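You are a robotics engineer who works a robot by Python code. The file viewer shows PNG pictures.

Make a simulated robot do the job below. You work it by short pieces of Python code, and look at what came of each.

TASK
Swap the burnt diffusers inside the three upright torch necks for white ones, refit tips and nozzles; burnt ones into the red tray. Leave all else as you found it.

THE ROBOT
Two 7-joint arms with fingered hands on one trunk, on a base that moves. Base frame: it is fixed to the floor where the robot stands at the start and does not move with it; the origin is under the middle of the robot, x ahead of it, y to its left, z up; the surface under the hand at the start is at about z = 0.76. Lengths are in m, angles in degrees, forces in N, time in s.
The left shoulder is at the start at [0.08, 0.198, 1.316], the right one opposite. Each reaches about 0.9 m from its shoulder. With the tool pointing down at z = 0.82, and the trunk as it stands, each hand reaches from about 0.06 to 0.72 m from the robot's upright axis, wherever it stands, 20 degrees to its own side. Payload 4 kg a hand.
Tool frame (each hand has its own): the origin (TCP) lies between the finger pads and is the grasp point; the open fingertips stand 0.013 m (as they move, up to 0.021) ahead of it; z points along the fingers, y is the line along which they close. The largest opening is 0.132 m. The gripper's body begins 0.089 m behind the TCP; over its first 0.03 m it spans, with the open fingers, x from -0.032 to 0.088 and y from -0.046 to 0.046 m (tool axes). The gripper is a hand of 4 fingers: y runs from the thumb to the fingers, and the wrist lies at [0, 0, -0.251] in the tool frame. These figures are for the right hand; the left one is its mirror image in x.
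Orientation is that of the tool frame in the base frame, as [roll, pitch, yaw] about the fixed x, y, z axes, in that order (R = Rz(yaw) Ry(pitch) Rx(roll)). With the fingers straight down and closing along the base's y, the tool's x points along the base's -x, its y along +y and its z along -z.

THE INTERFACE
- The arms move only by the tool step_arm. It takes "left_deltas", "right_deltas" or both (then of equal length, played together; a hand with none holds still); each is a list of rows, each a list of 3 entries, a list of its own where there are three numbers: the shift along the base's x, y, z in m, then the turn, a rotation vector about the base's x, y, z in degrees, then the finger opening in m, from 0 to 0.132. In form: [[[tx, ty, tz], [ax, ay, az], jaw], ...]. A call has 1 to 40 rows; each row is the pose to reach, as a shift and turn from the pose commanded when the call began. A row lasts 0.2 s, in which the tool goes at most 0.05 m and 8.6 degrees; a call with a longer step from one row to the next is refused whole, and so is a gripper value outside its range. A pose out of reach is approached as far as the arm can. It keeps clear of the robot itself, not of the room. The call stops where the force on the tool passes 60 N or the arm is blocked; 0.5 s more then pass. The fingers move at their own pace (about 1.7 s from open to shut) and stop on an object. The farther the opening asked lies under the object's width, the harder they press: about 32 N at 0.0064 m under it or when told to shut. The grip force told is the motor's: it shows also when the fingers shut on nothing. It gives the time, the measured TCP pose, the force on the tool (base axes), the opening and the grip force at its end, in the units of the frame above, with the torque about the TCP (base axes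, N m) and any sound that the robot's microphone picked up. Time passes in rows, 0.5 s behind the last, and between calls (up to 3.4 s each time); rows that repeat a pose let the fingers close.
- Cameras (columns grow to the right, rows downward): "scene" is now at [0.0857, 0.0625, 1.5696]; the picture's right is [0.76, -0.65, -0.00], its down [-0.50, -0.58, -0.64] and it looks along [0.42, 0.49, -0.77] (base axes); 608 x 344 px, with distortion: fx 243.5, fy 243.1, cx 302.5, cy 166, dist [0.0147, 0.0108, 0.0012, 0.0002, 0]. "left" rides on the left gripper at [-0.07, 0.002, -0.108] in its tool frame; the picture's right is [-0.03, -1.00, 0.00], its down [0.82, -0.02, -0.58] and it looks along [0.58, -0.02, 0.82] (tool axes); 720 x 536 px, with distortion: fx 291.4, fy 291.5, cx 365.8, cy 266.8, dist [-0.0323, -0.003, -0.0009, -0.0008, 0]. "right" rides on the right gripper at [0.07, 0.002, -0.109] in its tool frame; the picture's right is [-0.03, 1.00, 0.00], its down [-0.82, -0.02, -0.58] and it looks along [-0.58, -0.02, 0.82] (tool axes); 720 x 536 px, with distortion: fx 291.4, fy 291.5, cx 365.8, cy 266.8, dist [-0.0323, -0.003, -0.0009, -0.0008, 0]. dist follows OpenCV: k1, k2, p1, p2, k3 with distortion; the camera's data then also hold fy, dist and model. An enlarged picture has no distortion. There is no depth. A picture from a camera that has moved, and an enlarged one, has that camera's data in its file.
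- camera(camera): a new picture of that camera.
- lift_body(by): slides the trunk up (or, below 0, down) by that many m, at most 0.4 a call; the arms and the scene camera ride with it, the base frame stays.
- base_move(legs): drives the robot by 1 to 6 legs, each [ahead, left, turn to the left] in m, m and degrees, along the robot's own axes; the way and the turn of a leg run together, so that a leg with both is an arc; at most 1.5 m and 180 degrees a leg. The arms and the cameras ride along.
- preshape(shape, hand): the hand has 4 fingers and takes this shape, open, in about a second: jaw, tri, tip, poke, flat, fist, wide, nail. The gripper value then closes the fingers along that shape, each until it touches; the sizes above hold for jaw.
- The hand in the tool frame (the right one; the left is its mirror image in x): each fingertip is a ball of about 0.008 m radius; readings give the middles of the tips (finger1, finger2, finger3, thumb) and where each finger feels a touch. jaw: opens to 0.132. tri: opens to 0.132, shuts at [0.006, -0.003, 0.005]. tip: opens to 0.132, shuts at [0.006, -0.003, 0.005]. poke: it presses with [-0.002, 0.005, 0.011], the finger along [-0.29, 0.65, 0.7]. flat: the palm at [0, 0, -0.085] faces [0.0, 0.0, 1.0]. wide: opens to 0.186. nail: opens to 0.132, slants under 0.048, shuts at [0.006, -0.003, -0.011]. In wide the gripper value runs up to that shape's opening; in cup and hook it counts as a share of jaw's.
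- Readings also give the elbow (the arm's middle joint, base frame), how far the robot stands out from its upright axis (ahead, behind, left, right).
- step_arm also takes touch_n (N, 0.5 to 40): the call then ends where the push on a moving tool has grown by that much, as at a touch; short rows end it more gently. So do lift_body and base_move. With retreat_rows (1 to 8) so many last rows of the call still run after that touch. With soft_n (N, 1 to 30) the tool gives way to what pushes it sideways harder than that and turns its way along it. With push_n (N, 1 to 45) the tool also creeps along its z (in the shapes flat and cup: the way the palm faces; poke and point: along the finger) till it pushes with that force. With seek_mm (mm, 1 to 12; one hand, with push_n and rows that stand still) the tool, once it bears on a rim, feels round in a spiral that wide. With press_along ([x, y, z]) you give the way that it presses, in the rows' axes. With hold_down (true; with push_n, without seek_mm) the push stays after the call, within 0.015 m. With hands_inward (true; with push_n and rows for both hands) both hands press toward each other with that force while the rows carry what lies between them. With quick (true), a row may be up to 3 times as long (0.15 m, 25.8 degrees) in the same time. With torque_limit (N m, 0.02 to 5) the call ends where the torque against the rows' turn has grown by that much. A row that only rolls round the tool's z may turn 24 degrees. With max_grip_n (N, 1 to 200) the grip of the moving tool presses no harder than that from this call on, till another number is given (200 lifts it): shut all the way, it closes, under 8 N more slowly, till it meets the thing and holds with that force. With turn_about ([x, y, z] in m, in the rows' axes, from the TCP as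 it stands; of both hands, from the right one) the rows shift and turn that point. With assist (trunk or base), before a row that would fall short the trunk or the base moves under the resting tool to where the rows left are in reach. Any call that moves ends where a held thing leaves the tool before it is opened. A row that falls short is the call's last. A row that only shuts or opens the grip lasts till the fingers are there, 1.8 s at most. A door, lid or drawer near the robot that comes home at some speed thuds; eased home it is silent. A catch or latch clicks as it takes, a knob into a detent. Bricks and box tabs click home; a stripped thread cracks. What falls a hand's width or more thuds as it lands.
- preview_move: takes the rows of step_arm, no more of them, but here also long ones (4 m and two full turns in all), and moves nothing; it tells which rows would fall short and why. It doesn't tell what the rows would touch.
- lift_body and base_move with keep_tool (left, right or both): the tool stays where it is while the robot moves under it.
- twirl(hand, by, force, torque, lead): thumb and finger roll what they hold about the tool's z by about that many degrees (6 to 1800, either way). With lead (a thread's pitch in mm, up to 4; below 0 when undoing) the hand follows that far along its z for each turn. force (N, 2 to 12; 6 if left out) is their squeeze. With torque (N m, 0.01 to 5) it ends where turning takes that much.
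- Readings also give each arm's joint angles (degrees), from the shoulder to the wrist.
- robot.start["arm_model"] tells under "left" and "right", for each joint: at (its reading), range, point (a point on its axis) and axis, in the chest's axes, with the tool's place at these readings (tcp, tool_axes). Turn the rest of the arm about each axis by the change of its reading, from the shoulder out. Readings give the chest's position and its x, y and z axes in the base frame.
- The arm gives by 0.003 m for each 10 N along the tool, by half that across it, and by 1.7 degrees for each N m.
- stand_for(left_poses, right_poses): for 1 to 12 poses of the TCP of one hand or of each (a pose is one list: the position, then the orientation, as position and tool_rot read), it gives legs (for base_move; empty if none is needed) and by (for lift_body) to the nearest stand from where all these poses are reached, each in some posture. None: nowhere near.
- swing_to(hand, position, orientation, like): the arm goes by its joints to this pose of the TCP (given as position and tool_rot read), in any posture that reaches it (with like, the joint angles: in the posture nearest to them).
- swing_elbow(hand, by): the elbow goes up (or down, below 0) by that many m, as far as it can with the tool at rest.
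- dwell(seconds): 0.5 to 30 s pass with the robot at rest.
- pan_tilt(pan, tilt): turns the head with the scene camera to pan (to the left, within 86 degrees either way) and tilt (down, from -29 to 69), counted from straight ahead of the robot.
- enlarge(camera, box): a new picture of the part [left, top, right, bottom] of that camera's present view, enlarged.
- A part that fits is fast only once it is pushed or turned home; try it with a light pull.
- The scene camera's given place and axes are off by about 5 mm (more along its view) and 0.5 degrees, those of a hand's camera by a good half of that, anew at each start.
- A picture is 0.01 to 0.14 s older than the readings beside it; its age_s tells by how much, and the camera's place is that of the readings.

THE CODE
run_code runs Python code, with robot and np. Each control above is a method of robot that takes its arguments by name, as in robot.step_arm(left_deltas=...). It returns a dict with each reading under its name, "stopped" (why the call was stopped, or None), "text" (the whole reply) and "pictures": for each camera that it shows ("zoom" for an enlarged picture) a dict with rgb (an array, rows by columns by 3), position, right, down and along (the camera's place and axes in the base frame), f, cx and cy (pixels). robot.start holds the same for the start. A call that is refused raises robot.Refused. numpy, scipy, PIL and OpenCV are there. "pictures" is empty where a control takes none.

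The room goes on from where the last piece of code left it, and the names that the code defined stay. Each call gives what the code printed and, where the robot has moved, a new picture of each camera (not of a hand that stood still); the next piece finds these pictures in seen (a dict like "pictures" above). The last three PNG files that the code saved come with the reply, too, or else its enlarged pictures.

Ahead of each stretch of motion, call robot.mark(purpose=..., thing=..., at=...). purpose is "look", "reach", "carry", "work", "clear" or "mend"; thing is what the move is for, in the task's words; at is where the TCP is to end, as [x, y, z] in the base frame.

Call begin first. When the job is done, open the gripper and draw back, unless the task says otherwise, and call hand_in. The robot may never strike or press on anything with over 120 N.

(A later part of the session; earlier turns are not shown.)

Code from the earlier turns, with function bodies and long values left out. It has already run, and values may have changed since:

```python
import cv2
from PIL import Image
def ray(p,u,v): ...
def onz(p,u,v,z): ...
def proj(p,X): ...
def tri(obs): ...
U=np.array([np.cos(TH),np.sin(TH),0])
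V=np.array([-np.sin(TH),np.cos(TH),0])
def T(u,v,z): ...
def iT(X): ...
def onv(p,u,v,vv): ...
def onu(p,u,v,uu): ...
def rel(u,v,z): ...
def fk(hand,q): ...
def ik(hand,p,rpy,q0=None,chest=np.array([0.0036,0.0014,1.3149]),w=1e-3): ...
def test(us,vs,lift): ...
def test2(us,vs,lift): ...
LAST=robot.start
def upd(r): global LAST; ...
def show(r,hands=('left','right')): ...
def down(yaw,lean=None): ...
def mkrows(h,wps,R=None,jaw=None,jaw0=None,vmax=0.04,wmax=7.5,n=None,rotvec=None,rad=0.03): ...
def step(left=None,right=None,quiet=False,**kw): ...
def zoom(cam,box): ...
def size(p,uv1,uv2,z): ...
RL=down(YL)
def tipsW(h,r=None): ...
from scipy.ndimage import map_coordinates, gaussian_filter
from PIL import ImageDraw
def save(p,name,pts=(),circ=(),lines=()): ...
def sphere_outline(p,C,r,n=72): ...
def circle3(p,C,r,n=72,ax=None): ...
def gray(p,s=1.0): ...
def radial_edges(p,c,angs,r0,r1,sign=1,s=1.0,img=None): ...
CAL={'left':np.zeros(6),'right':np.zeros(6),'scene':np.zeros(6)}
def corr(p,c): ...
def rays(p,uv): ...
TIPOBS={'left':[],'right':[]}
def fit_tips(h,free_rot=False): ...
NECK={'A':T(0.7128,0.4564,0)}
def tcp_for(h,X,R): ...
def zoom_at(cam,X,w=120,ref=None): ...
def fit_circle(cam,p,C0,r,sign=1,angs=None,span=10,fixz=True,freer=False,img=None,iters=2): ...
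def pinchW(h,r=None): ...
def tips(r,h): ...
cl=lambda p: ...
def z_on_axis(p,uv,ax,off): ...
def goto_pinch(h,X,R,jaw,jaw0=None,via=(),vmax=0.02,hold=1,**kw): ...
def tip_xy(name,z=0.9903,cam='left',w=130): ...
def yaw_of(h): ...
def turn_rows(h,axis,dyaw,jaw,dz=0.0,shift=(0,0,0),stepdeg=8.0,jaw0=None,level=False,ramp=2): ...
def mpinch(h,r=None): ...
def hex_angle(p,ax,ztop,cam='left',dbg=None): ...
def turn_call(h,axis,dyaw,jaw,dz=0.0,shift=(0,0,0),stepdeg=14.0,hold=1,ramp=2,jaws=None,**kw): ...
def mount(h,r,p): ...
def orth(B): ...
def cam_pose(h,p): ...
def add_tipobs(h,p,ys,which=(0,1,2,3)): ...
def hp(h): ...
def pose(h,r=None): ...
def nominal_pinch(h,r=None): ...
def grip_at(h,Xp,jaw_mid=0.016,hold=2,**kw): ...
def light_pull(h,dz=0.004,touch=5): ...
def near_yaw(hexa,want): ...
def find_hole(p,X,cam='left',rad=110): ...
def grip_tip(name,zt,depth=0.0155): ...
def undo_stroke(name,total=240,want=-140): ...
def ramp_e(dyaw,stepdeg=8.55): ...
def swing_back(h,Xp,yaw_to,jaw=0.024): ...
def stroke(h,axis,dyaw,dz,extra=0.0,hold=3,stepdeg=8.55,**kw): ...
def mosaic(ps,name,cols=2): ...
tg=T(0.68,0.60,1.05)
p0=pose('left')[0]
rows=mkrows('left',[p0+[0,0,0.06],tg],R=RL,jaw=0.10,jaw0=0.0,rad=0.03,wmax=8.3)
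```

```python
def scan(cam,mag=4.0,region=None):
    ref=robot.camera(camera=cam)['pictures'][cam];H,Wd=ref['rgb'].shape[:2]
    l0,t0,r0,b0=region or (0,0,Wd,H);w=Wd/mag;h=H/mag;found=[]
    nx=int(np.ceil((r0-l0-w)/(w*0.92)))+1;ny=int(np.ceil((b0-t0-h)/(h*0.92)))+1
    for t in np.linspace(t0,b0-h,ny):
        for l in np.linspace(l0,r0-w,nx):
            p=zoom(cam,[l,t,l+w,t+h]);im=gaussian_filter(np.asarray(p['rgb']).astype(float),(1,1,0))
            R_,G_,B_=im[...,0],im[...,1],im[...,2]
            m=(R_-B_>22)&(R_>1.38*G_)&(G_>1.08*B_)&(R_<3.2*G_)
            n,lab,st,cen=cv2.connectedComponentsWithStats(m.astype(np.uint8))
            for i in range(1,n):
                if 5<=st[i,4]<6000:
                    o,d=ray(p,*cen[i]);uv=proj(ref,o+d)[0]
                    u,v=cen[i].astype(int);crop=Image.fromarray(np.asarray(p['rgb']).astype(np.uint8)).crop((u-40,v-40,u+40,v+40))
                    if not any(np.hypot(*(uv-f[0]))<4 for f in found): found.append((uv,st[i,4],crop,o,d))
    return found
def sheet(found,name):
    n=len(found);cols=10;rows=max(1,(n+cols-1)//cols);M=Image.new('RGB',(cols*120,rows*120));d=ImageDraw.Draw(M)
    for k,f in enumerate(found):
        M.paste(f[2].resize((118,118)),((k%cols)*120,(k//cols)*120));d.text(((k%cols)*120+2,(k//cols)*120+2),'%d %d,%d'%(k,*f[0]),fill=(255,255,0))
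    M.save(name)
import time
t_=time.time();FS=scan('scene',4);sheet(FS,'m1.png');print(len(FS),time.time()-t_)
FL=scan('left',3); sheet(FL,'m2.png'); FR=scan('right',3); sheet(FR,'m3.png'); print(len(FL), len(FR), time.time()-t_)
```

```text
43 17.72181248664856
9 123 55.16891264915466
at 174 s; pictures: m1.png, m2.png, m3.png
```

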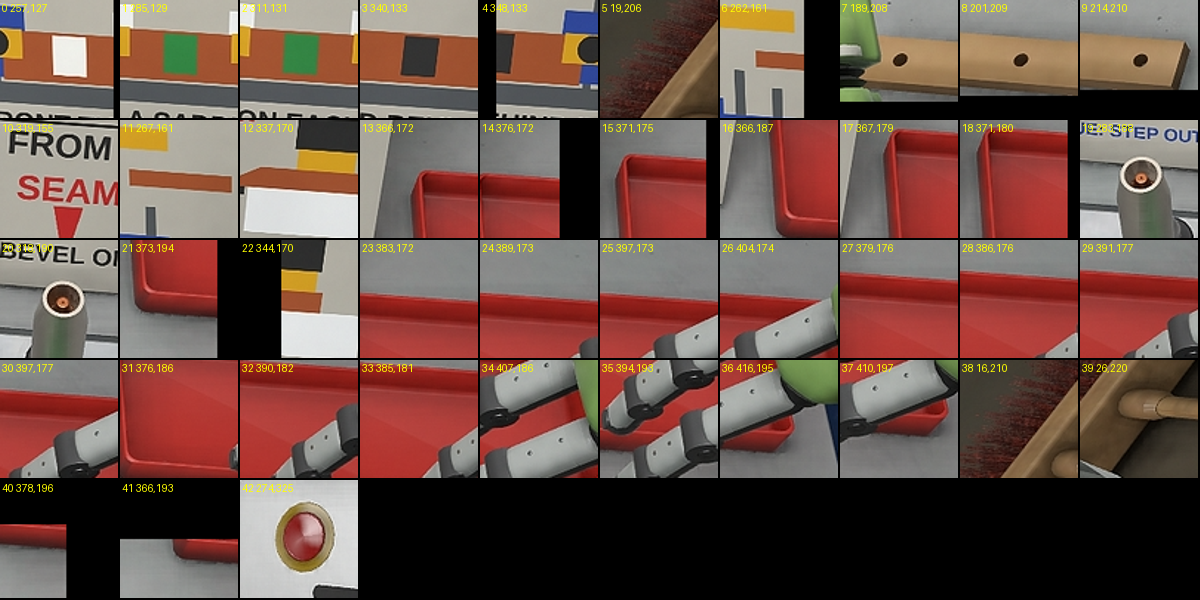

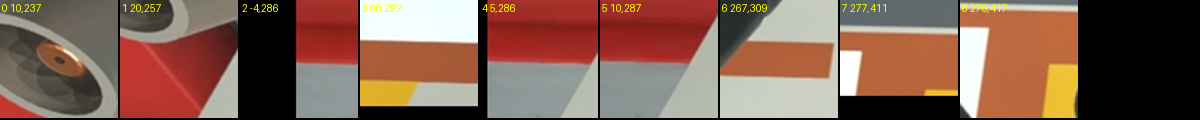

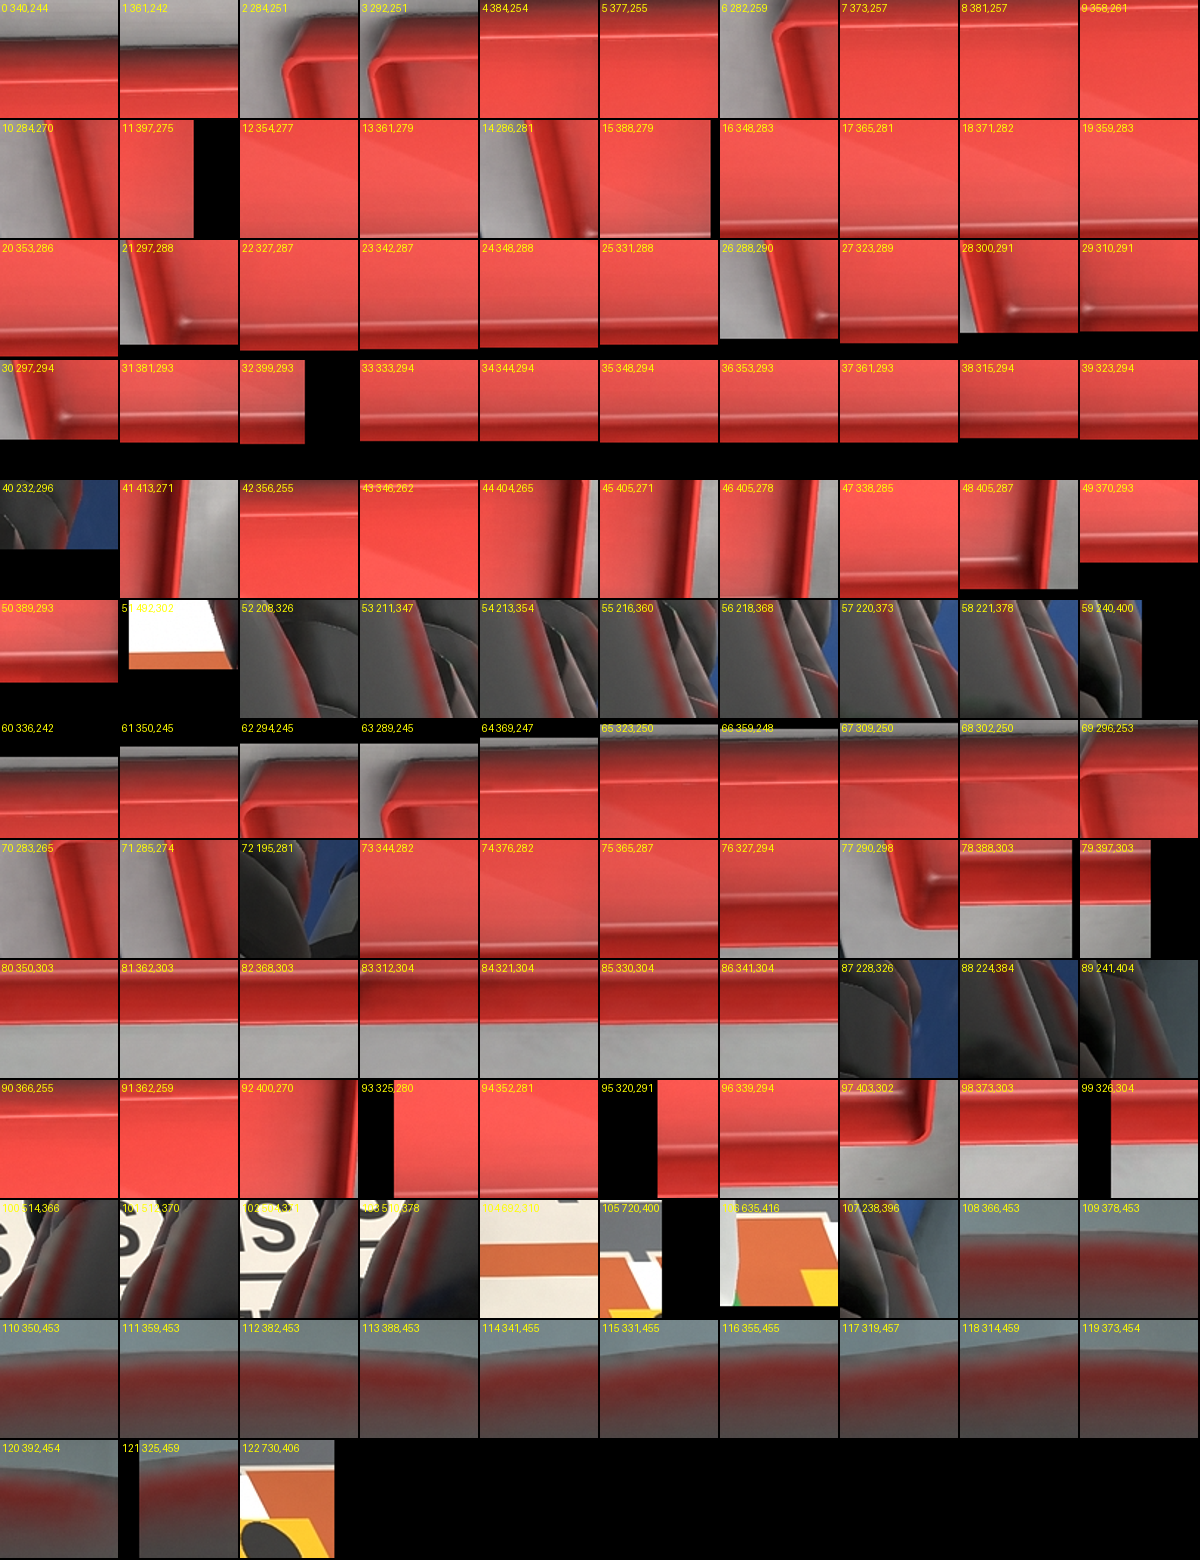

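```python
def scan(cam,mag=4.0,region=None):
    ref=robot.camera(camera=cam)['pictures'][cam];H,Wd=ref['rgb'].shape[:2]
    l0,t0,r0,b0=region or (0,0,Wd,H);w=Wd/mag;h=H/mag;found=[]
    nx=int(np.ceil((r0-l0-w)/(w*0.92)))+1;ny=int(np.ceil((b0-t0-h)/(h*0.92)))+1
    for t in np.linspace(t0,b0-h,ny):
        for l in np.linspace(l0,r0-w,nx):
            p=zoom(cam,[l,t,l+w,t+h]);im=gaussian_filter(np.asarray(p['rgb']).astype(float),(1,1,0))
            R_,G_,B_=im[...,0],im[...,1],im[...,2]
            m=(R_-B_>16)&(R_>1.33*G_)&(G_>1.15*B_)&(R_<2.6*G_)
            n,lab,st,cen=cv2.connectedComponentsWithStats(m.astype(np.uint8))
            for i in range(1,n):
                if 5<=st[i,4]<3000:
                    o,d=ray(p,*cen[i]);uv=proj(ref,o+d)[0]
                    u,v=cen[i].astype(int);crop=Image.fromarray(np.asarray(p['rgb']).astype(np.uint8)).crop((u-40,v-40,u+40,v+40))
                    if not any(np.hypot(*(uv-f[0]))<5 for f in found): found.append((uv,st[i,4],crop,o,d))
    return found
def big(cam,name,gain=1.0):
    p_=robot.camera(camera=cam)['pictures'][cam]
    a=(255*(np.asarray(p_['rgb'])/255.)**(1/gain)).astype(np.uint8)
    im=Image.fromarray(a);im=im.resize((im.width*2,im.height*2),Image.LANCZOS);im.save(name);return p_
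robot.mark(purpose='look',thing='fallen tip',at=pose('left')[0].tolist())
r=upd(robot.pan_tilt(pan=10,tilt=69))
FS=scan('scene',4);sheet(FS,'m1.png');big('scene','scene_now.png',1.5);print(len(FS))
```

```text
21
at 175 s; pictures: scene, left, m1.png, scene_now.png
```

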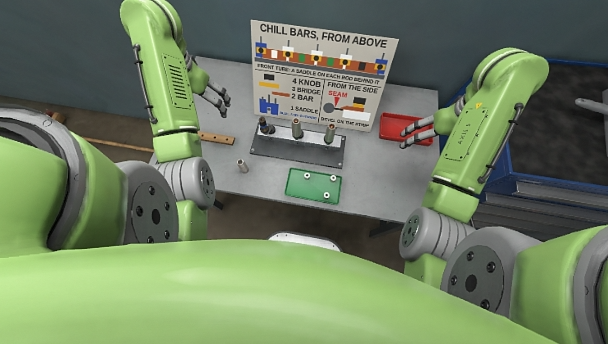

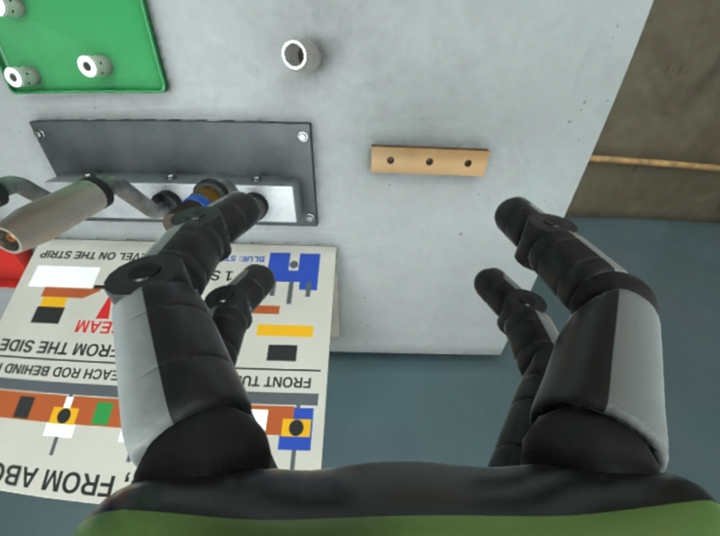

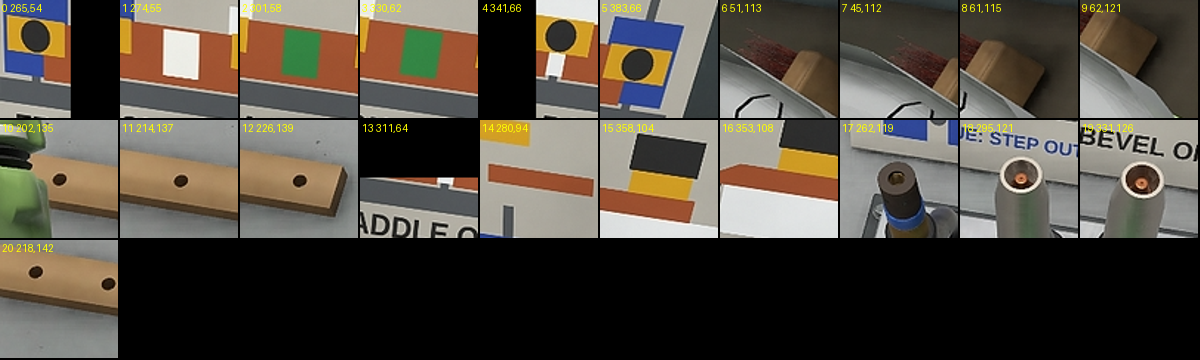

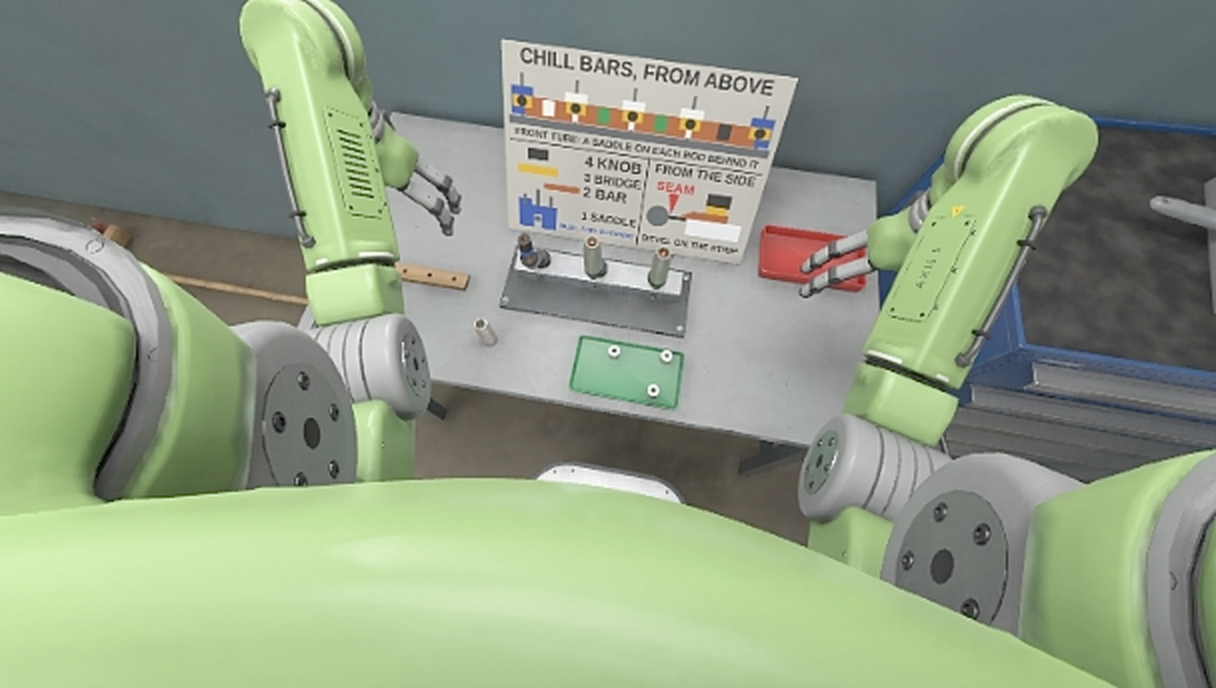

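```python
tl=T(0.48,0.78,1.02);tr=T(0.48,-0.26,1.02)
robot.mark(purpose='look',thing='fallen tip',at=tl.tolist())
Lr=mkrows('left',[tl],rotvec=[0,0,130],jaw=0.132,jaw0=0.10,wmax=8.3)
Rr=mkrows('right',[tr],rotvec=[0,0,-130],n=len(Lr))
pv=robot.preview_move(left_deltas=Lr,right_deltas=Rr);print(pv['text'][:900])
if 'every row is in reach' in pv['text']:
    r=step(Lr,Rr)
    big('left','left_now.png',1.4);big('right','right_now.png',1.4)
    FL=scan('left',3);FR=scan('right',3);sheet(FL+FR,'m1.png');print(len(FL),len(FR))
```

```text
every row is in reach
left fingertips at the last pose, as now bent (base frame): [[0.246, 0.933, 1.014], [0.214, 0.951, 1.014], [0.156, 0.853, 1.013], [0.186, 0.833, 1.013]]
right fingertips at the last pose, as now bent (base frame): [[0.613, -0.098, 1.016], [0.6, -0.132, 1.016], [0.462, -0.078, 1.016], [0.475, -0.045, 1.016]]
t 180.2 stopped None
  left [0.2005 0.8921 1.0197] [179.7, 0.1, 148.9] F [-0.8, 0.3, -0.6] M [0.03, -0.02, -0.02] open 0.1307 grip 0.0
  right [ 0.5367 -0.0899  1.0219] [-179.9, 0.1, 68.9] F [0.2, 0.9, 0.2] M [-0.03, 0.01, 0.01] open 0.132 grip 0.1
8 18
at 180 s; pictures: scene, right, left, left_now.png, right_now.png, m1.png
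```

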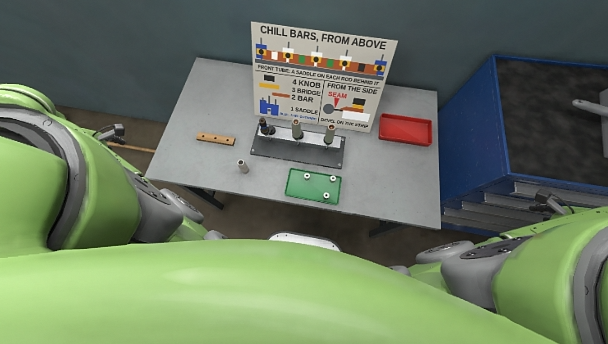

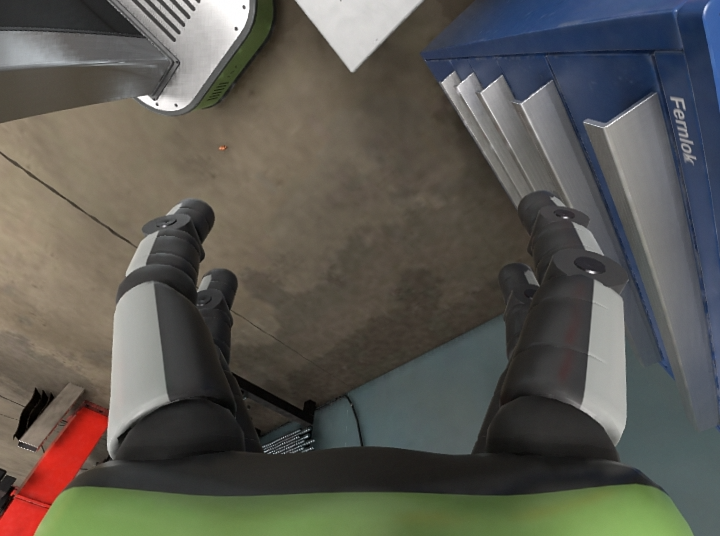

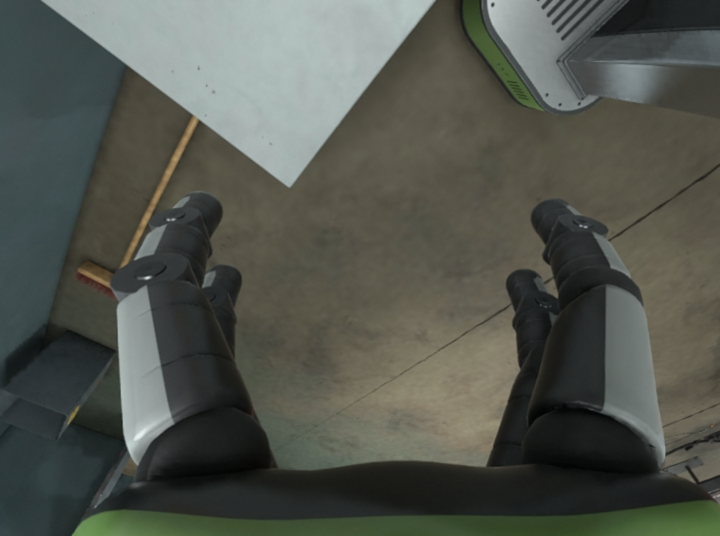

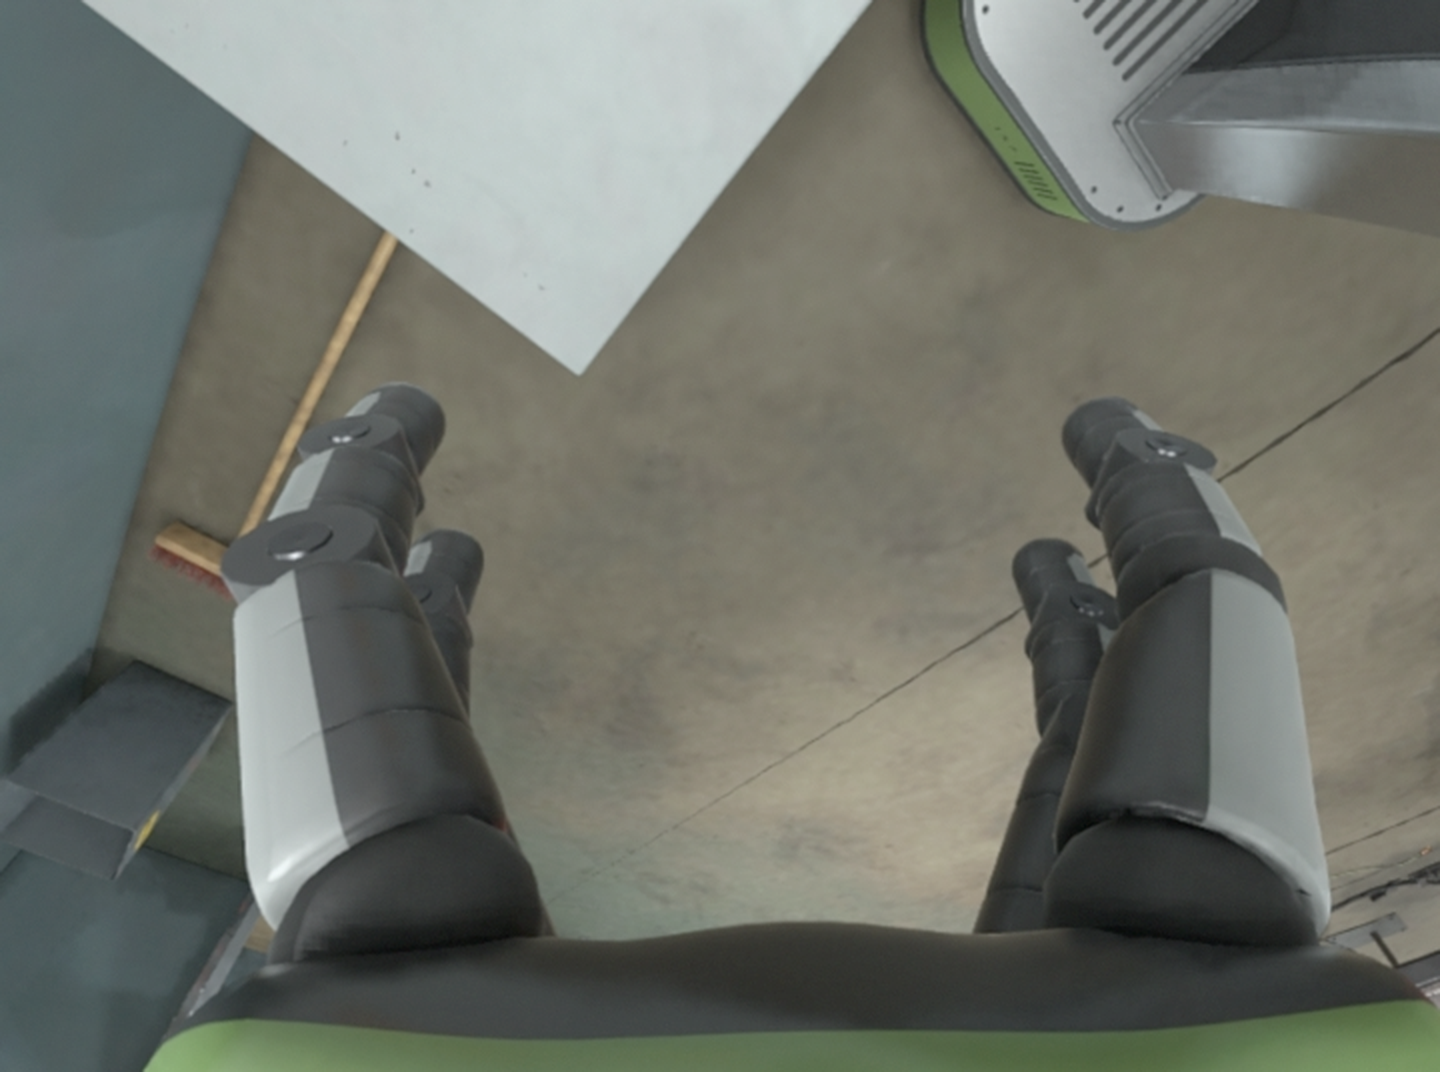

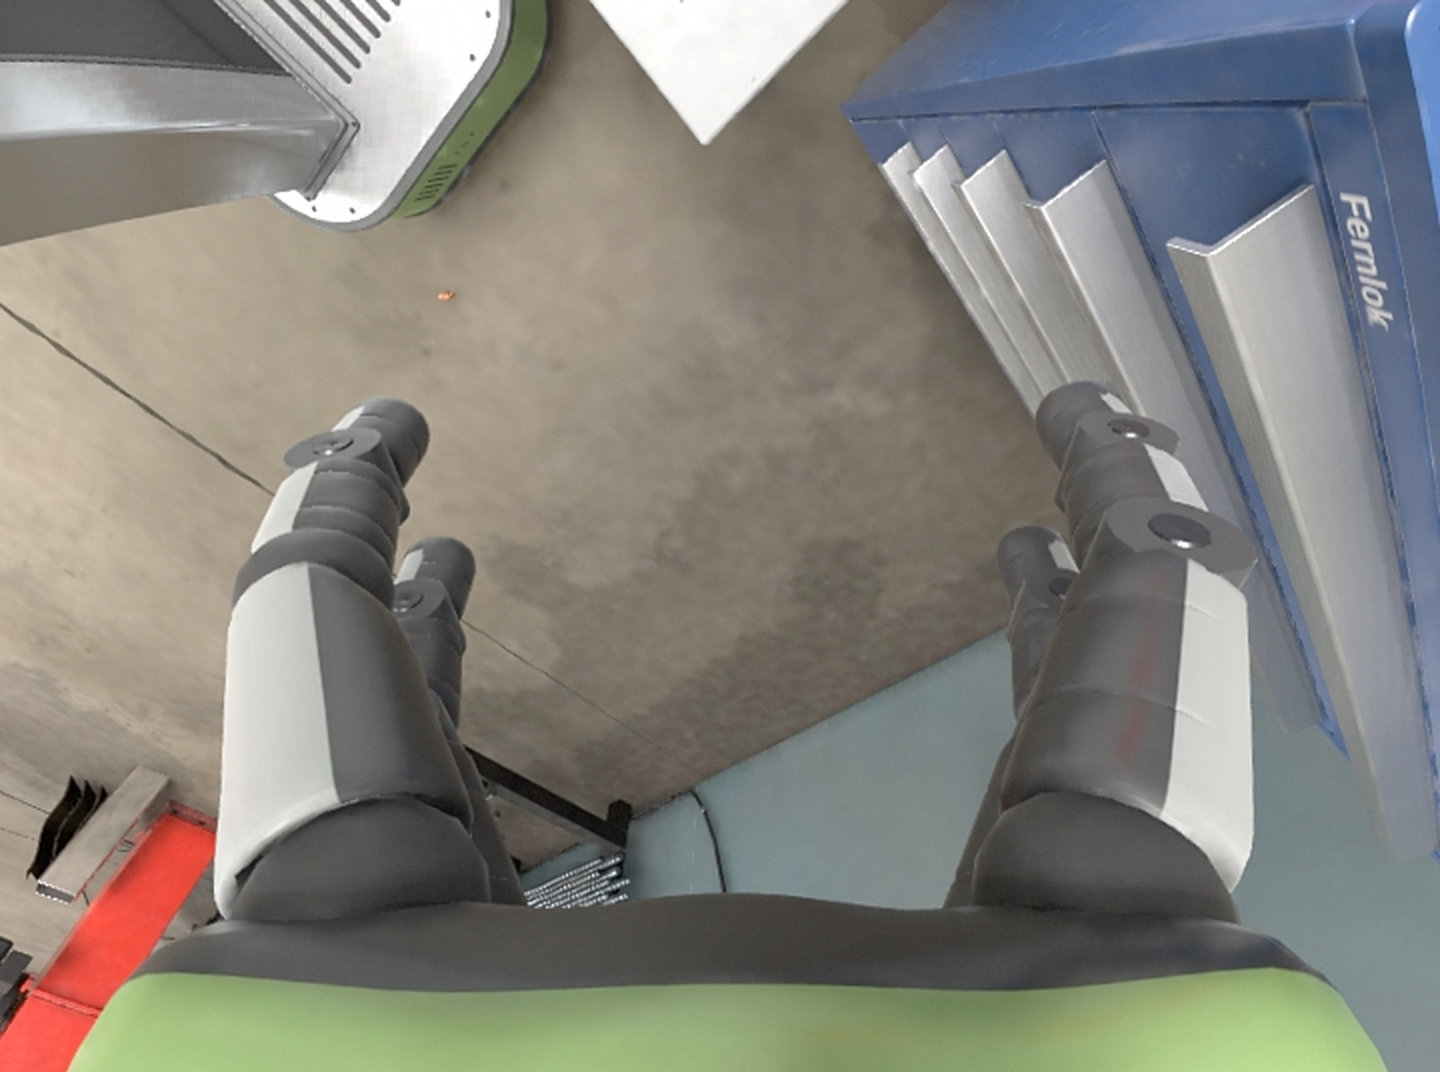

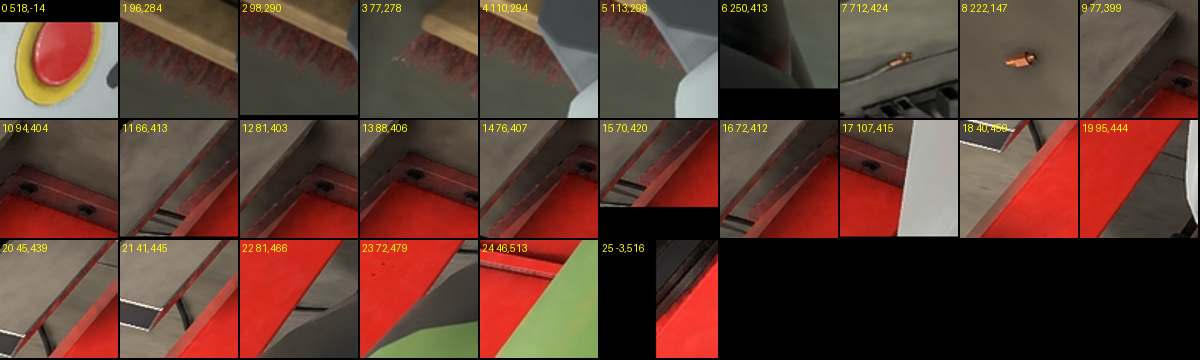

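```python
h1=zoom('right',[192,125,252,170])
o=onz(h1,360,270,0.006);print(o,iT(o),h1['f'])
cv=np.asarray(h1['rgb']).astype(float);m=(cv[...,0]-cv[...,2]>50)
ys,xs=np.nonzero(m);c=np.array([xs.mean(),ys.mean()]);print(c,len(xs))
FT=onz(h1,*c,0.006);print('tip',FT,iT(FT))
print('robot',iT(np.array([0.1403,0.3218,0])))
```

```text
[-0.0273 -0.0555  0.006 ] [-0.0439 -0.0436  0.006 ] 3355.4
[372.5964 278.3031] 2864
tip [-0.0253 -0.0591  0.006 ] [-0.0431 -0.0477  0.006 ]
robot [0.2374 0.2586 0.    ]
at 180 s; pictures: 401_zoom.png
```

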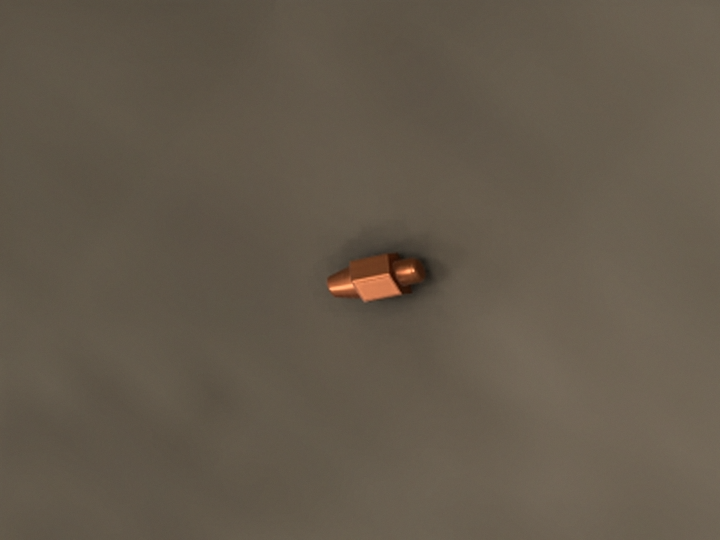

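```python
c0=onz(h1,328,286,0.006);c1_=onz(h1,424,270,0.006);FA=(c1_-c0);print('len',np.linalg.norm(FA),'heading cone->stud',np.degrees(np.arctan2(FA[1],FA[0])));FA/=np.linalg.norm(FA)
RR=down(199)
NECK['A']=T(0.7112,0.4558,0)
robot.mark(purpose='reach',thing='burnt diffuser of the left torch neck',at=tcp_for('right',NECK['A']+[0,0,0.956],RR).tolist())
r=upd(robot.pan_tilt(pan=5,tilt=55))
h=tcp_for('right',NECK['A']+[0,0,0.992],RR)
rows=mkrows('right',[T(0.66,0.15,1.05),np.r_[h[:2],1.05],h],rotvec=[0,0,199-yaw_of('right')],jaw=0.04,jaw0=0.132,vmax=0.04,rad=0.05)
pv=robot.preview_move(right_deltas=rows);print(len(rows),pv['text'][:700])
```

```text
len 0.032303116020511606 heading cone->stud -13.957160643568864
27 right hand would fall short: row 6, 7, 8, 9, 10, 11, 12, 13, 14, 15, 16, 17, 18, 19, 20, 21, 22, 23, 24, 25, 26, 27 (row 6: the arm would meet the robot's body; short by 0.022 m and 3.0 degrees; another posture of the arm reaches the last pose; with assist the robot looks for a place from which the rows are in reach)
right fingertips at the last pose, as now bent (base frame): [[0.5, 0.734, 0.992], [0.534, 0.746, 0.992], [0.582, 0.606, 0.992], [0.548, 0.594, 0.992]]
at 181 s; pictures: scene
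```

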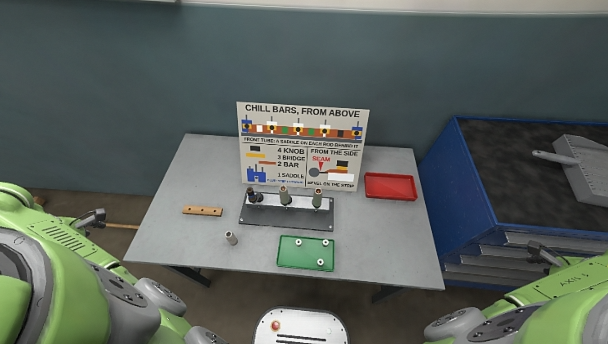

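```python
def reachable(**k):
    pv=robot.preview_move(**k);ok='every row is in reach' in pv['text']
    if not ok: print(pv['text'][:600])
    return ok
rows=mkrows('right',[T(0.62,-0.17,1.02),T(0.71,0.0,1.04),T(0.729,0.2,1.045),np.r_[h[:2],1.045],h],rotvec=[0,0,199-yaw_of('right')],jaw=0.04,jaw0=0.132,vmax=0.042,rad=0.05)
print(len(rows),LAST['right_joint angles'])
if reachable(right_deltas=rows):
    r=step(right=rows+rows[-1:]);tips(r,'right');print(r['right_joint angles'])
    j1=zoom('right',[255,150,465,310])
```

```text
27 [62.7, -31.2, 82.4, 62.7, 117.1, 151.1, 94.3]
t 187.6 stopped None
  right [0.5399 0.6713 0.9964] [-179.9, 0.1, -161.3] F [0.3, -0.6, -0.2] M [-0.01, -0.02, 0.01] open 0.0393 grip 0.1
  tips [[0.0181, 0.027, 0.0052], [-0.0182, 0.0283, 0.0057], [-0.0185, -0.0292, 0.007], [0.0179, -0.0282, 0.005]] touch None meanF None pinch [0.711  0.4584 0.9913]
[-44.0, 35.4, 28.3, 37.7, 135.1, 126.5, 89.3]
at 188 s; pictures: scene, right, 411_zoom.png
```

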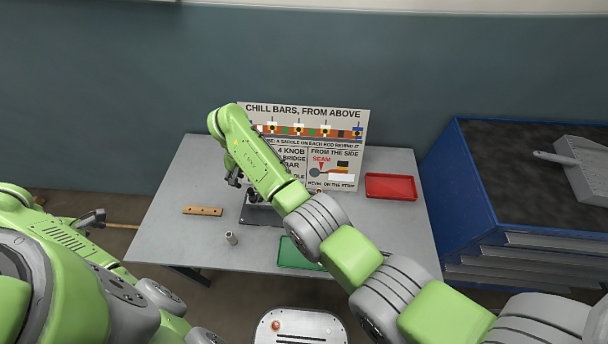

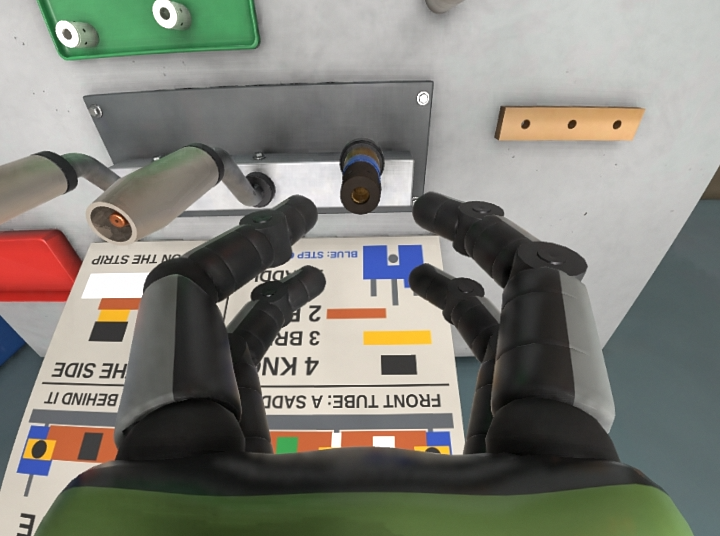

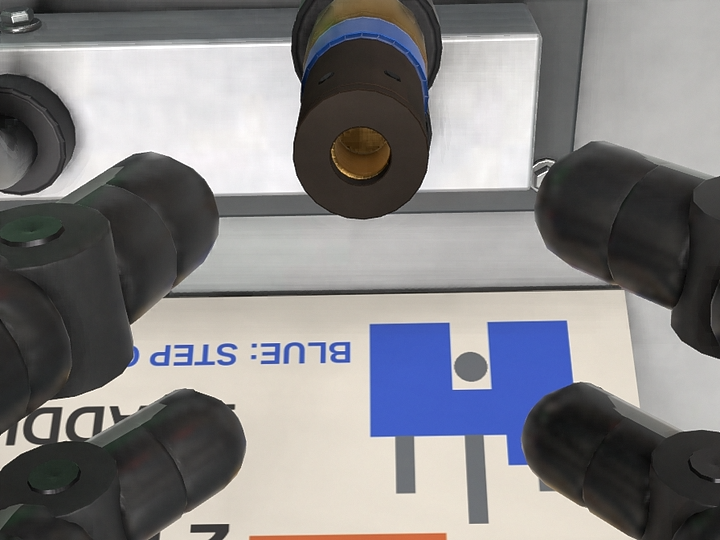

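```python
TIPOBS['right']=[];CAL['right']=np.array([0,-0.002,0,0,0,0.])
j1=zoom('right',[255,170,475,335])
for it in range(2):
    TIPOBS['right']=[]
    P_=add_tipobs('right',j1,[0.0277,0.028,-0.0283,-0.028])
    c,rt=fit_tips('right');CAL['right']=c
cr=lambda p:corr(p,CAL['right'])
j2=zoom_at('right',NECK['A']+[0,0,0.955],w=120)
ZD=0.9655
C0=onz(cr(j2),*proj(cr(j2),NECK['A']+[0,0,ZD])[0],ZD)
C,rr,E,res=fit_circle('right',j2,C0,0.010,sign=1,angs=np.arange(-110,111,5),span=45,freer=True,iters=3);print(iT(C),rr,res)
save(j1,'cal.png',pts=P_,lines=[sphere_outline(cr(j1),w,rt) for pp,w,E_ in TIPOBS['right']])
save(j2,'cal2.png',pts=E,lines=[circle3(cr(j2),C,rr),circle3(cr(j2),C,0.00425),circle3(cr(j2),C-[0,0,0.024],rr)])
print(iT(nominal_pinch('right')))
```

```text
right [-0.3312 -0.8745  2.1274  8.0855  0.      0.     -0.    ] rms mm 0.5769043926213503
right [-0.3648 -0.9611  1.8151  8.0409  0.      0.     -0.    ] rms mm 0.5586224860560816
[0.7147 0.4542 0.9655] 0.010054505660207411 0.03679837784996247
[0.712  0.4568 0.9913]
at 188 s; pictures: cal.png, cal2.png
```

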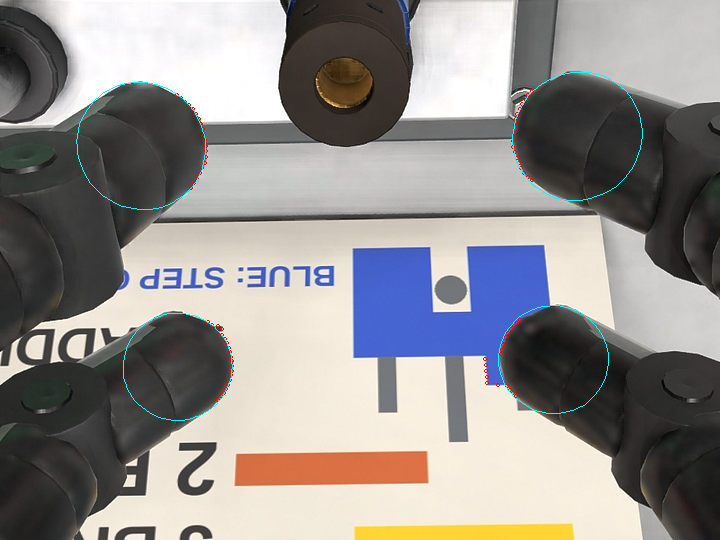

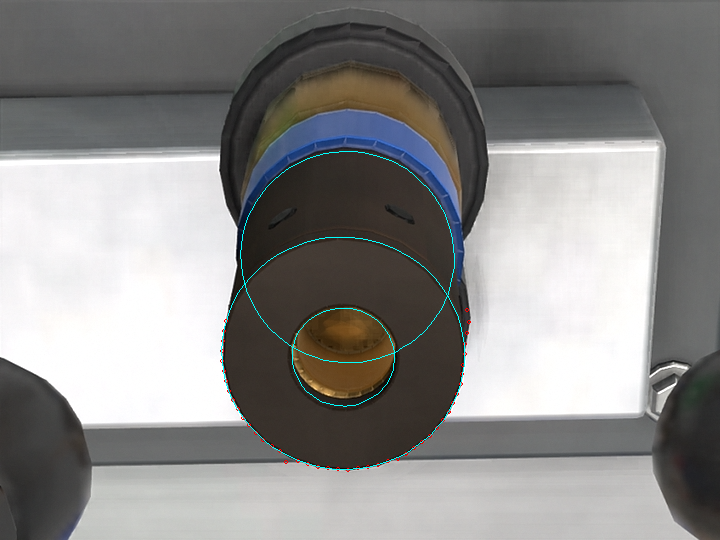

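```python
NR={'A':np.r_[C[:2],0]}
r=step(right=goto_pinch('right',NR['A']+[0,0,0.956],RR,0.034,0.04,vmax=0.014))
def ring_top(cam,X,r=0.010,sign=1,angs=np.arange(-60,61,4),span=35,w=130,freer=False):
    p=zoom_at(cam,X,w=w);yaw=np.degrees(np.arctan2((X-p['position'])@V,(X-p['position'])@U))
    C,rr,E,res=fit_circle(cam,p,X,r,sign=sign,angs=yaw+np.asarray(angs),span=span,freer=freer,iters=3)
    save(p,'ring.png',pts=E,lines=[circle3(corr(p,CAL[cam]),C,rr)]);return C,rr,res,p
C,rr,res,p=ring_top('right',NR['A']+[0,0,ZD],angs=np.arange(-100,101,5),freer=True);print(iT(C),rr,res,iT(nominal_pinch('right')))
```

```text
t 188.9 stopped None
  right [0.5428 0.6691 0.9617] [179.8, -0.3, -160.9] F [0.1, -0.1, 0.6] M [0.01, 0.03, 0.04] open 0.0342 grip 0.1
[0.7155 0.4538 0.9655] 0.009939898719091827 0.02340862002066929 [0.7162 0.453  0.9561]
at 189 s; pictures: scene, right, ring.png
```

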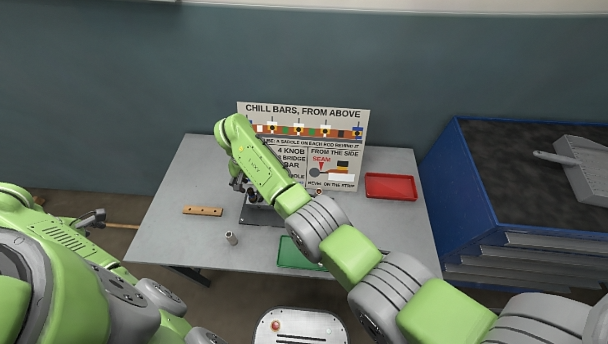

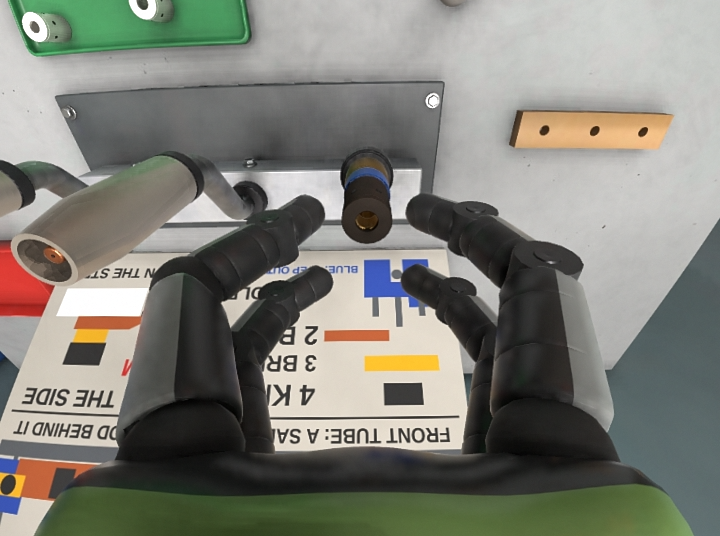

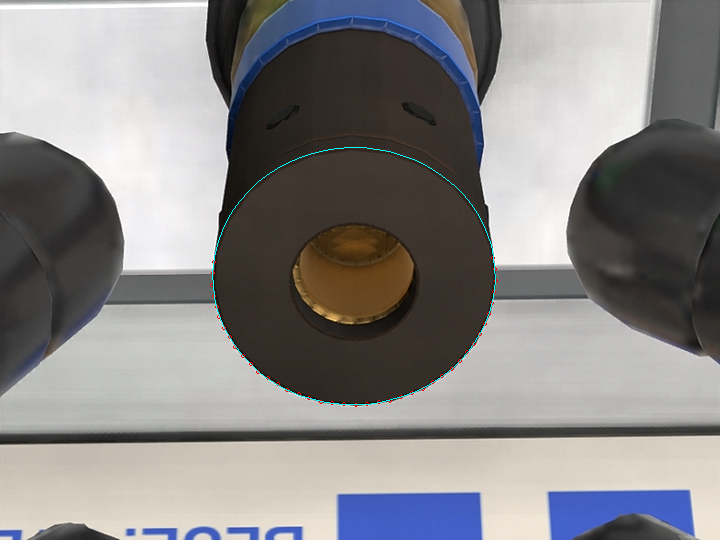

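```python
NR['A']=np.r_[C[:2],0]
r=grip_at('right',NR['A']+[0,0,0.956],jaw_mid=0.026,hold=4,max_grip_n=10)
C2,rr,res,p=ring_top('right',NR['A']+[0,0,ZD],angs=np.arange(-60,61,5));print(iT(C2),rr,res,iT(nominal_pinch('right')))
```

```text
shift [-0.6626  0.7494 -0.0773]
t 191.3 stopped None
  right [0.5434 0.6689 0.9617] [179.8, -0.3, -160.8] F [0.1, 0.3, 0.5] M [0.04, 0.03, 0.01] open 0.0099 grip 10.1
  tips [[0.0182, 0.0162, 0.0051], [-0.0188, 0.0076, 0.0046], [-0.0183, -0.0035, 0.0042], [0.0182, -0.0149, 0.0047]] touch [[0.0187, 0.0112, 0.0055], None, None, [0.0191, -0.0098, 0.0054]] meanF [0.09, 0.06, 0.0] pinch [0.7133 0.4561 0.9569]
[0.7156 0.4548 0.9655] 0.01 0.020661376332649015 [0.716  0.4542 0.9553]
at 191 s; pictures: scene, right, ring.png
```

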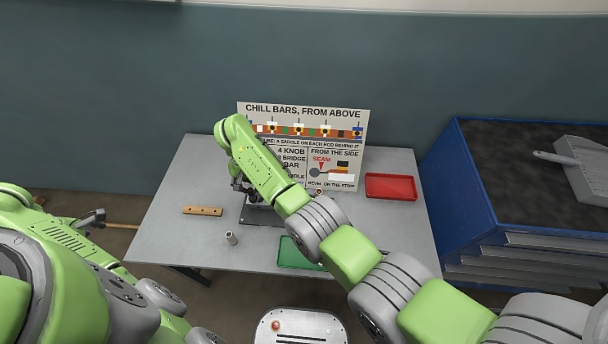

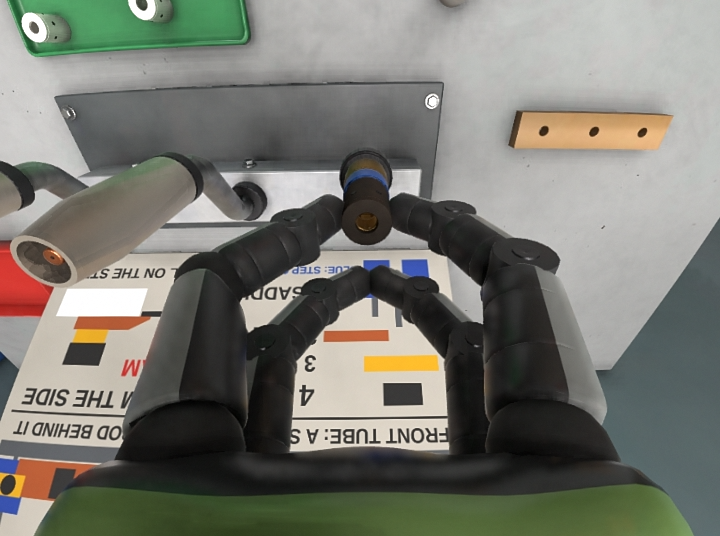

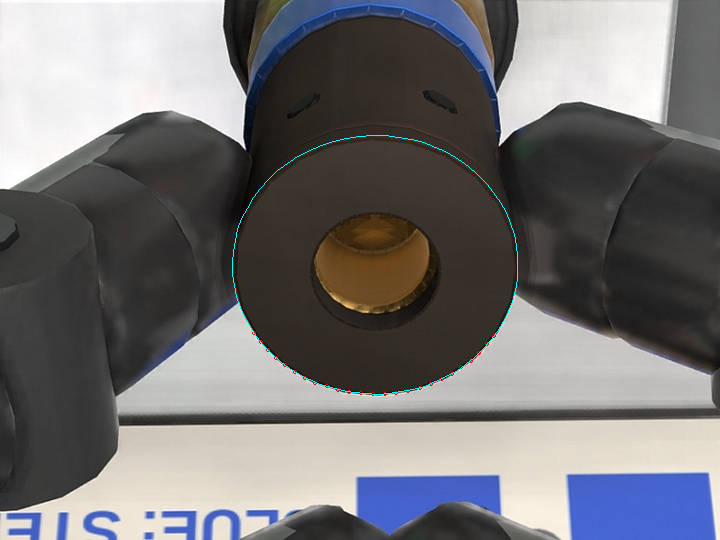

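```python
GD={'A':(pose('right')[0].copy(),C2.copy())}
RED=[T(0.845,-0.005,0),T(0.845,-0.05,0),T(0.845,-0.095,0)]
robot.mark(purpose='work',thing='burnt diffuser of the left torch neck',at=(GD['A'][0]+[0,0,0.036]).tolist())
r=step(right=[[[0,0,0.004*i],[0,0,0],0.0] for i in range(1,10)],touch_n=7);tips(r,'right')
j3=zoom_at('right',NR['A']+[0,0,0.975],w=130)
```

```text
t 193.6 stopped None
  right [0.5438 0.6687 0.9976] [179.8, -0.2, -160.9] F [-1.0, -0.1, 0.3] M [-0.06, 0.01, 0.03] open 0.0099 grip 10.0
  tips [[0.0182, 0.0162, 0.0051], [-0.0188, 0.0076, 0.0046], [-0.0183, -0.0035, 0.0042], [0.0182, -0.0149, 0.0047]] touch [[0.0194, 0.0104, 0.0056], None, None, [0.0198, -0.0101, 0.0051]] meanF None pinch [0.7137 0.4559 0.9928]
at 194 s; pictures: scene, right, 432_zoom.png
```

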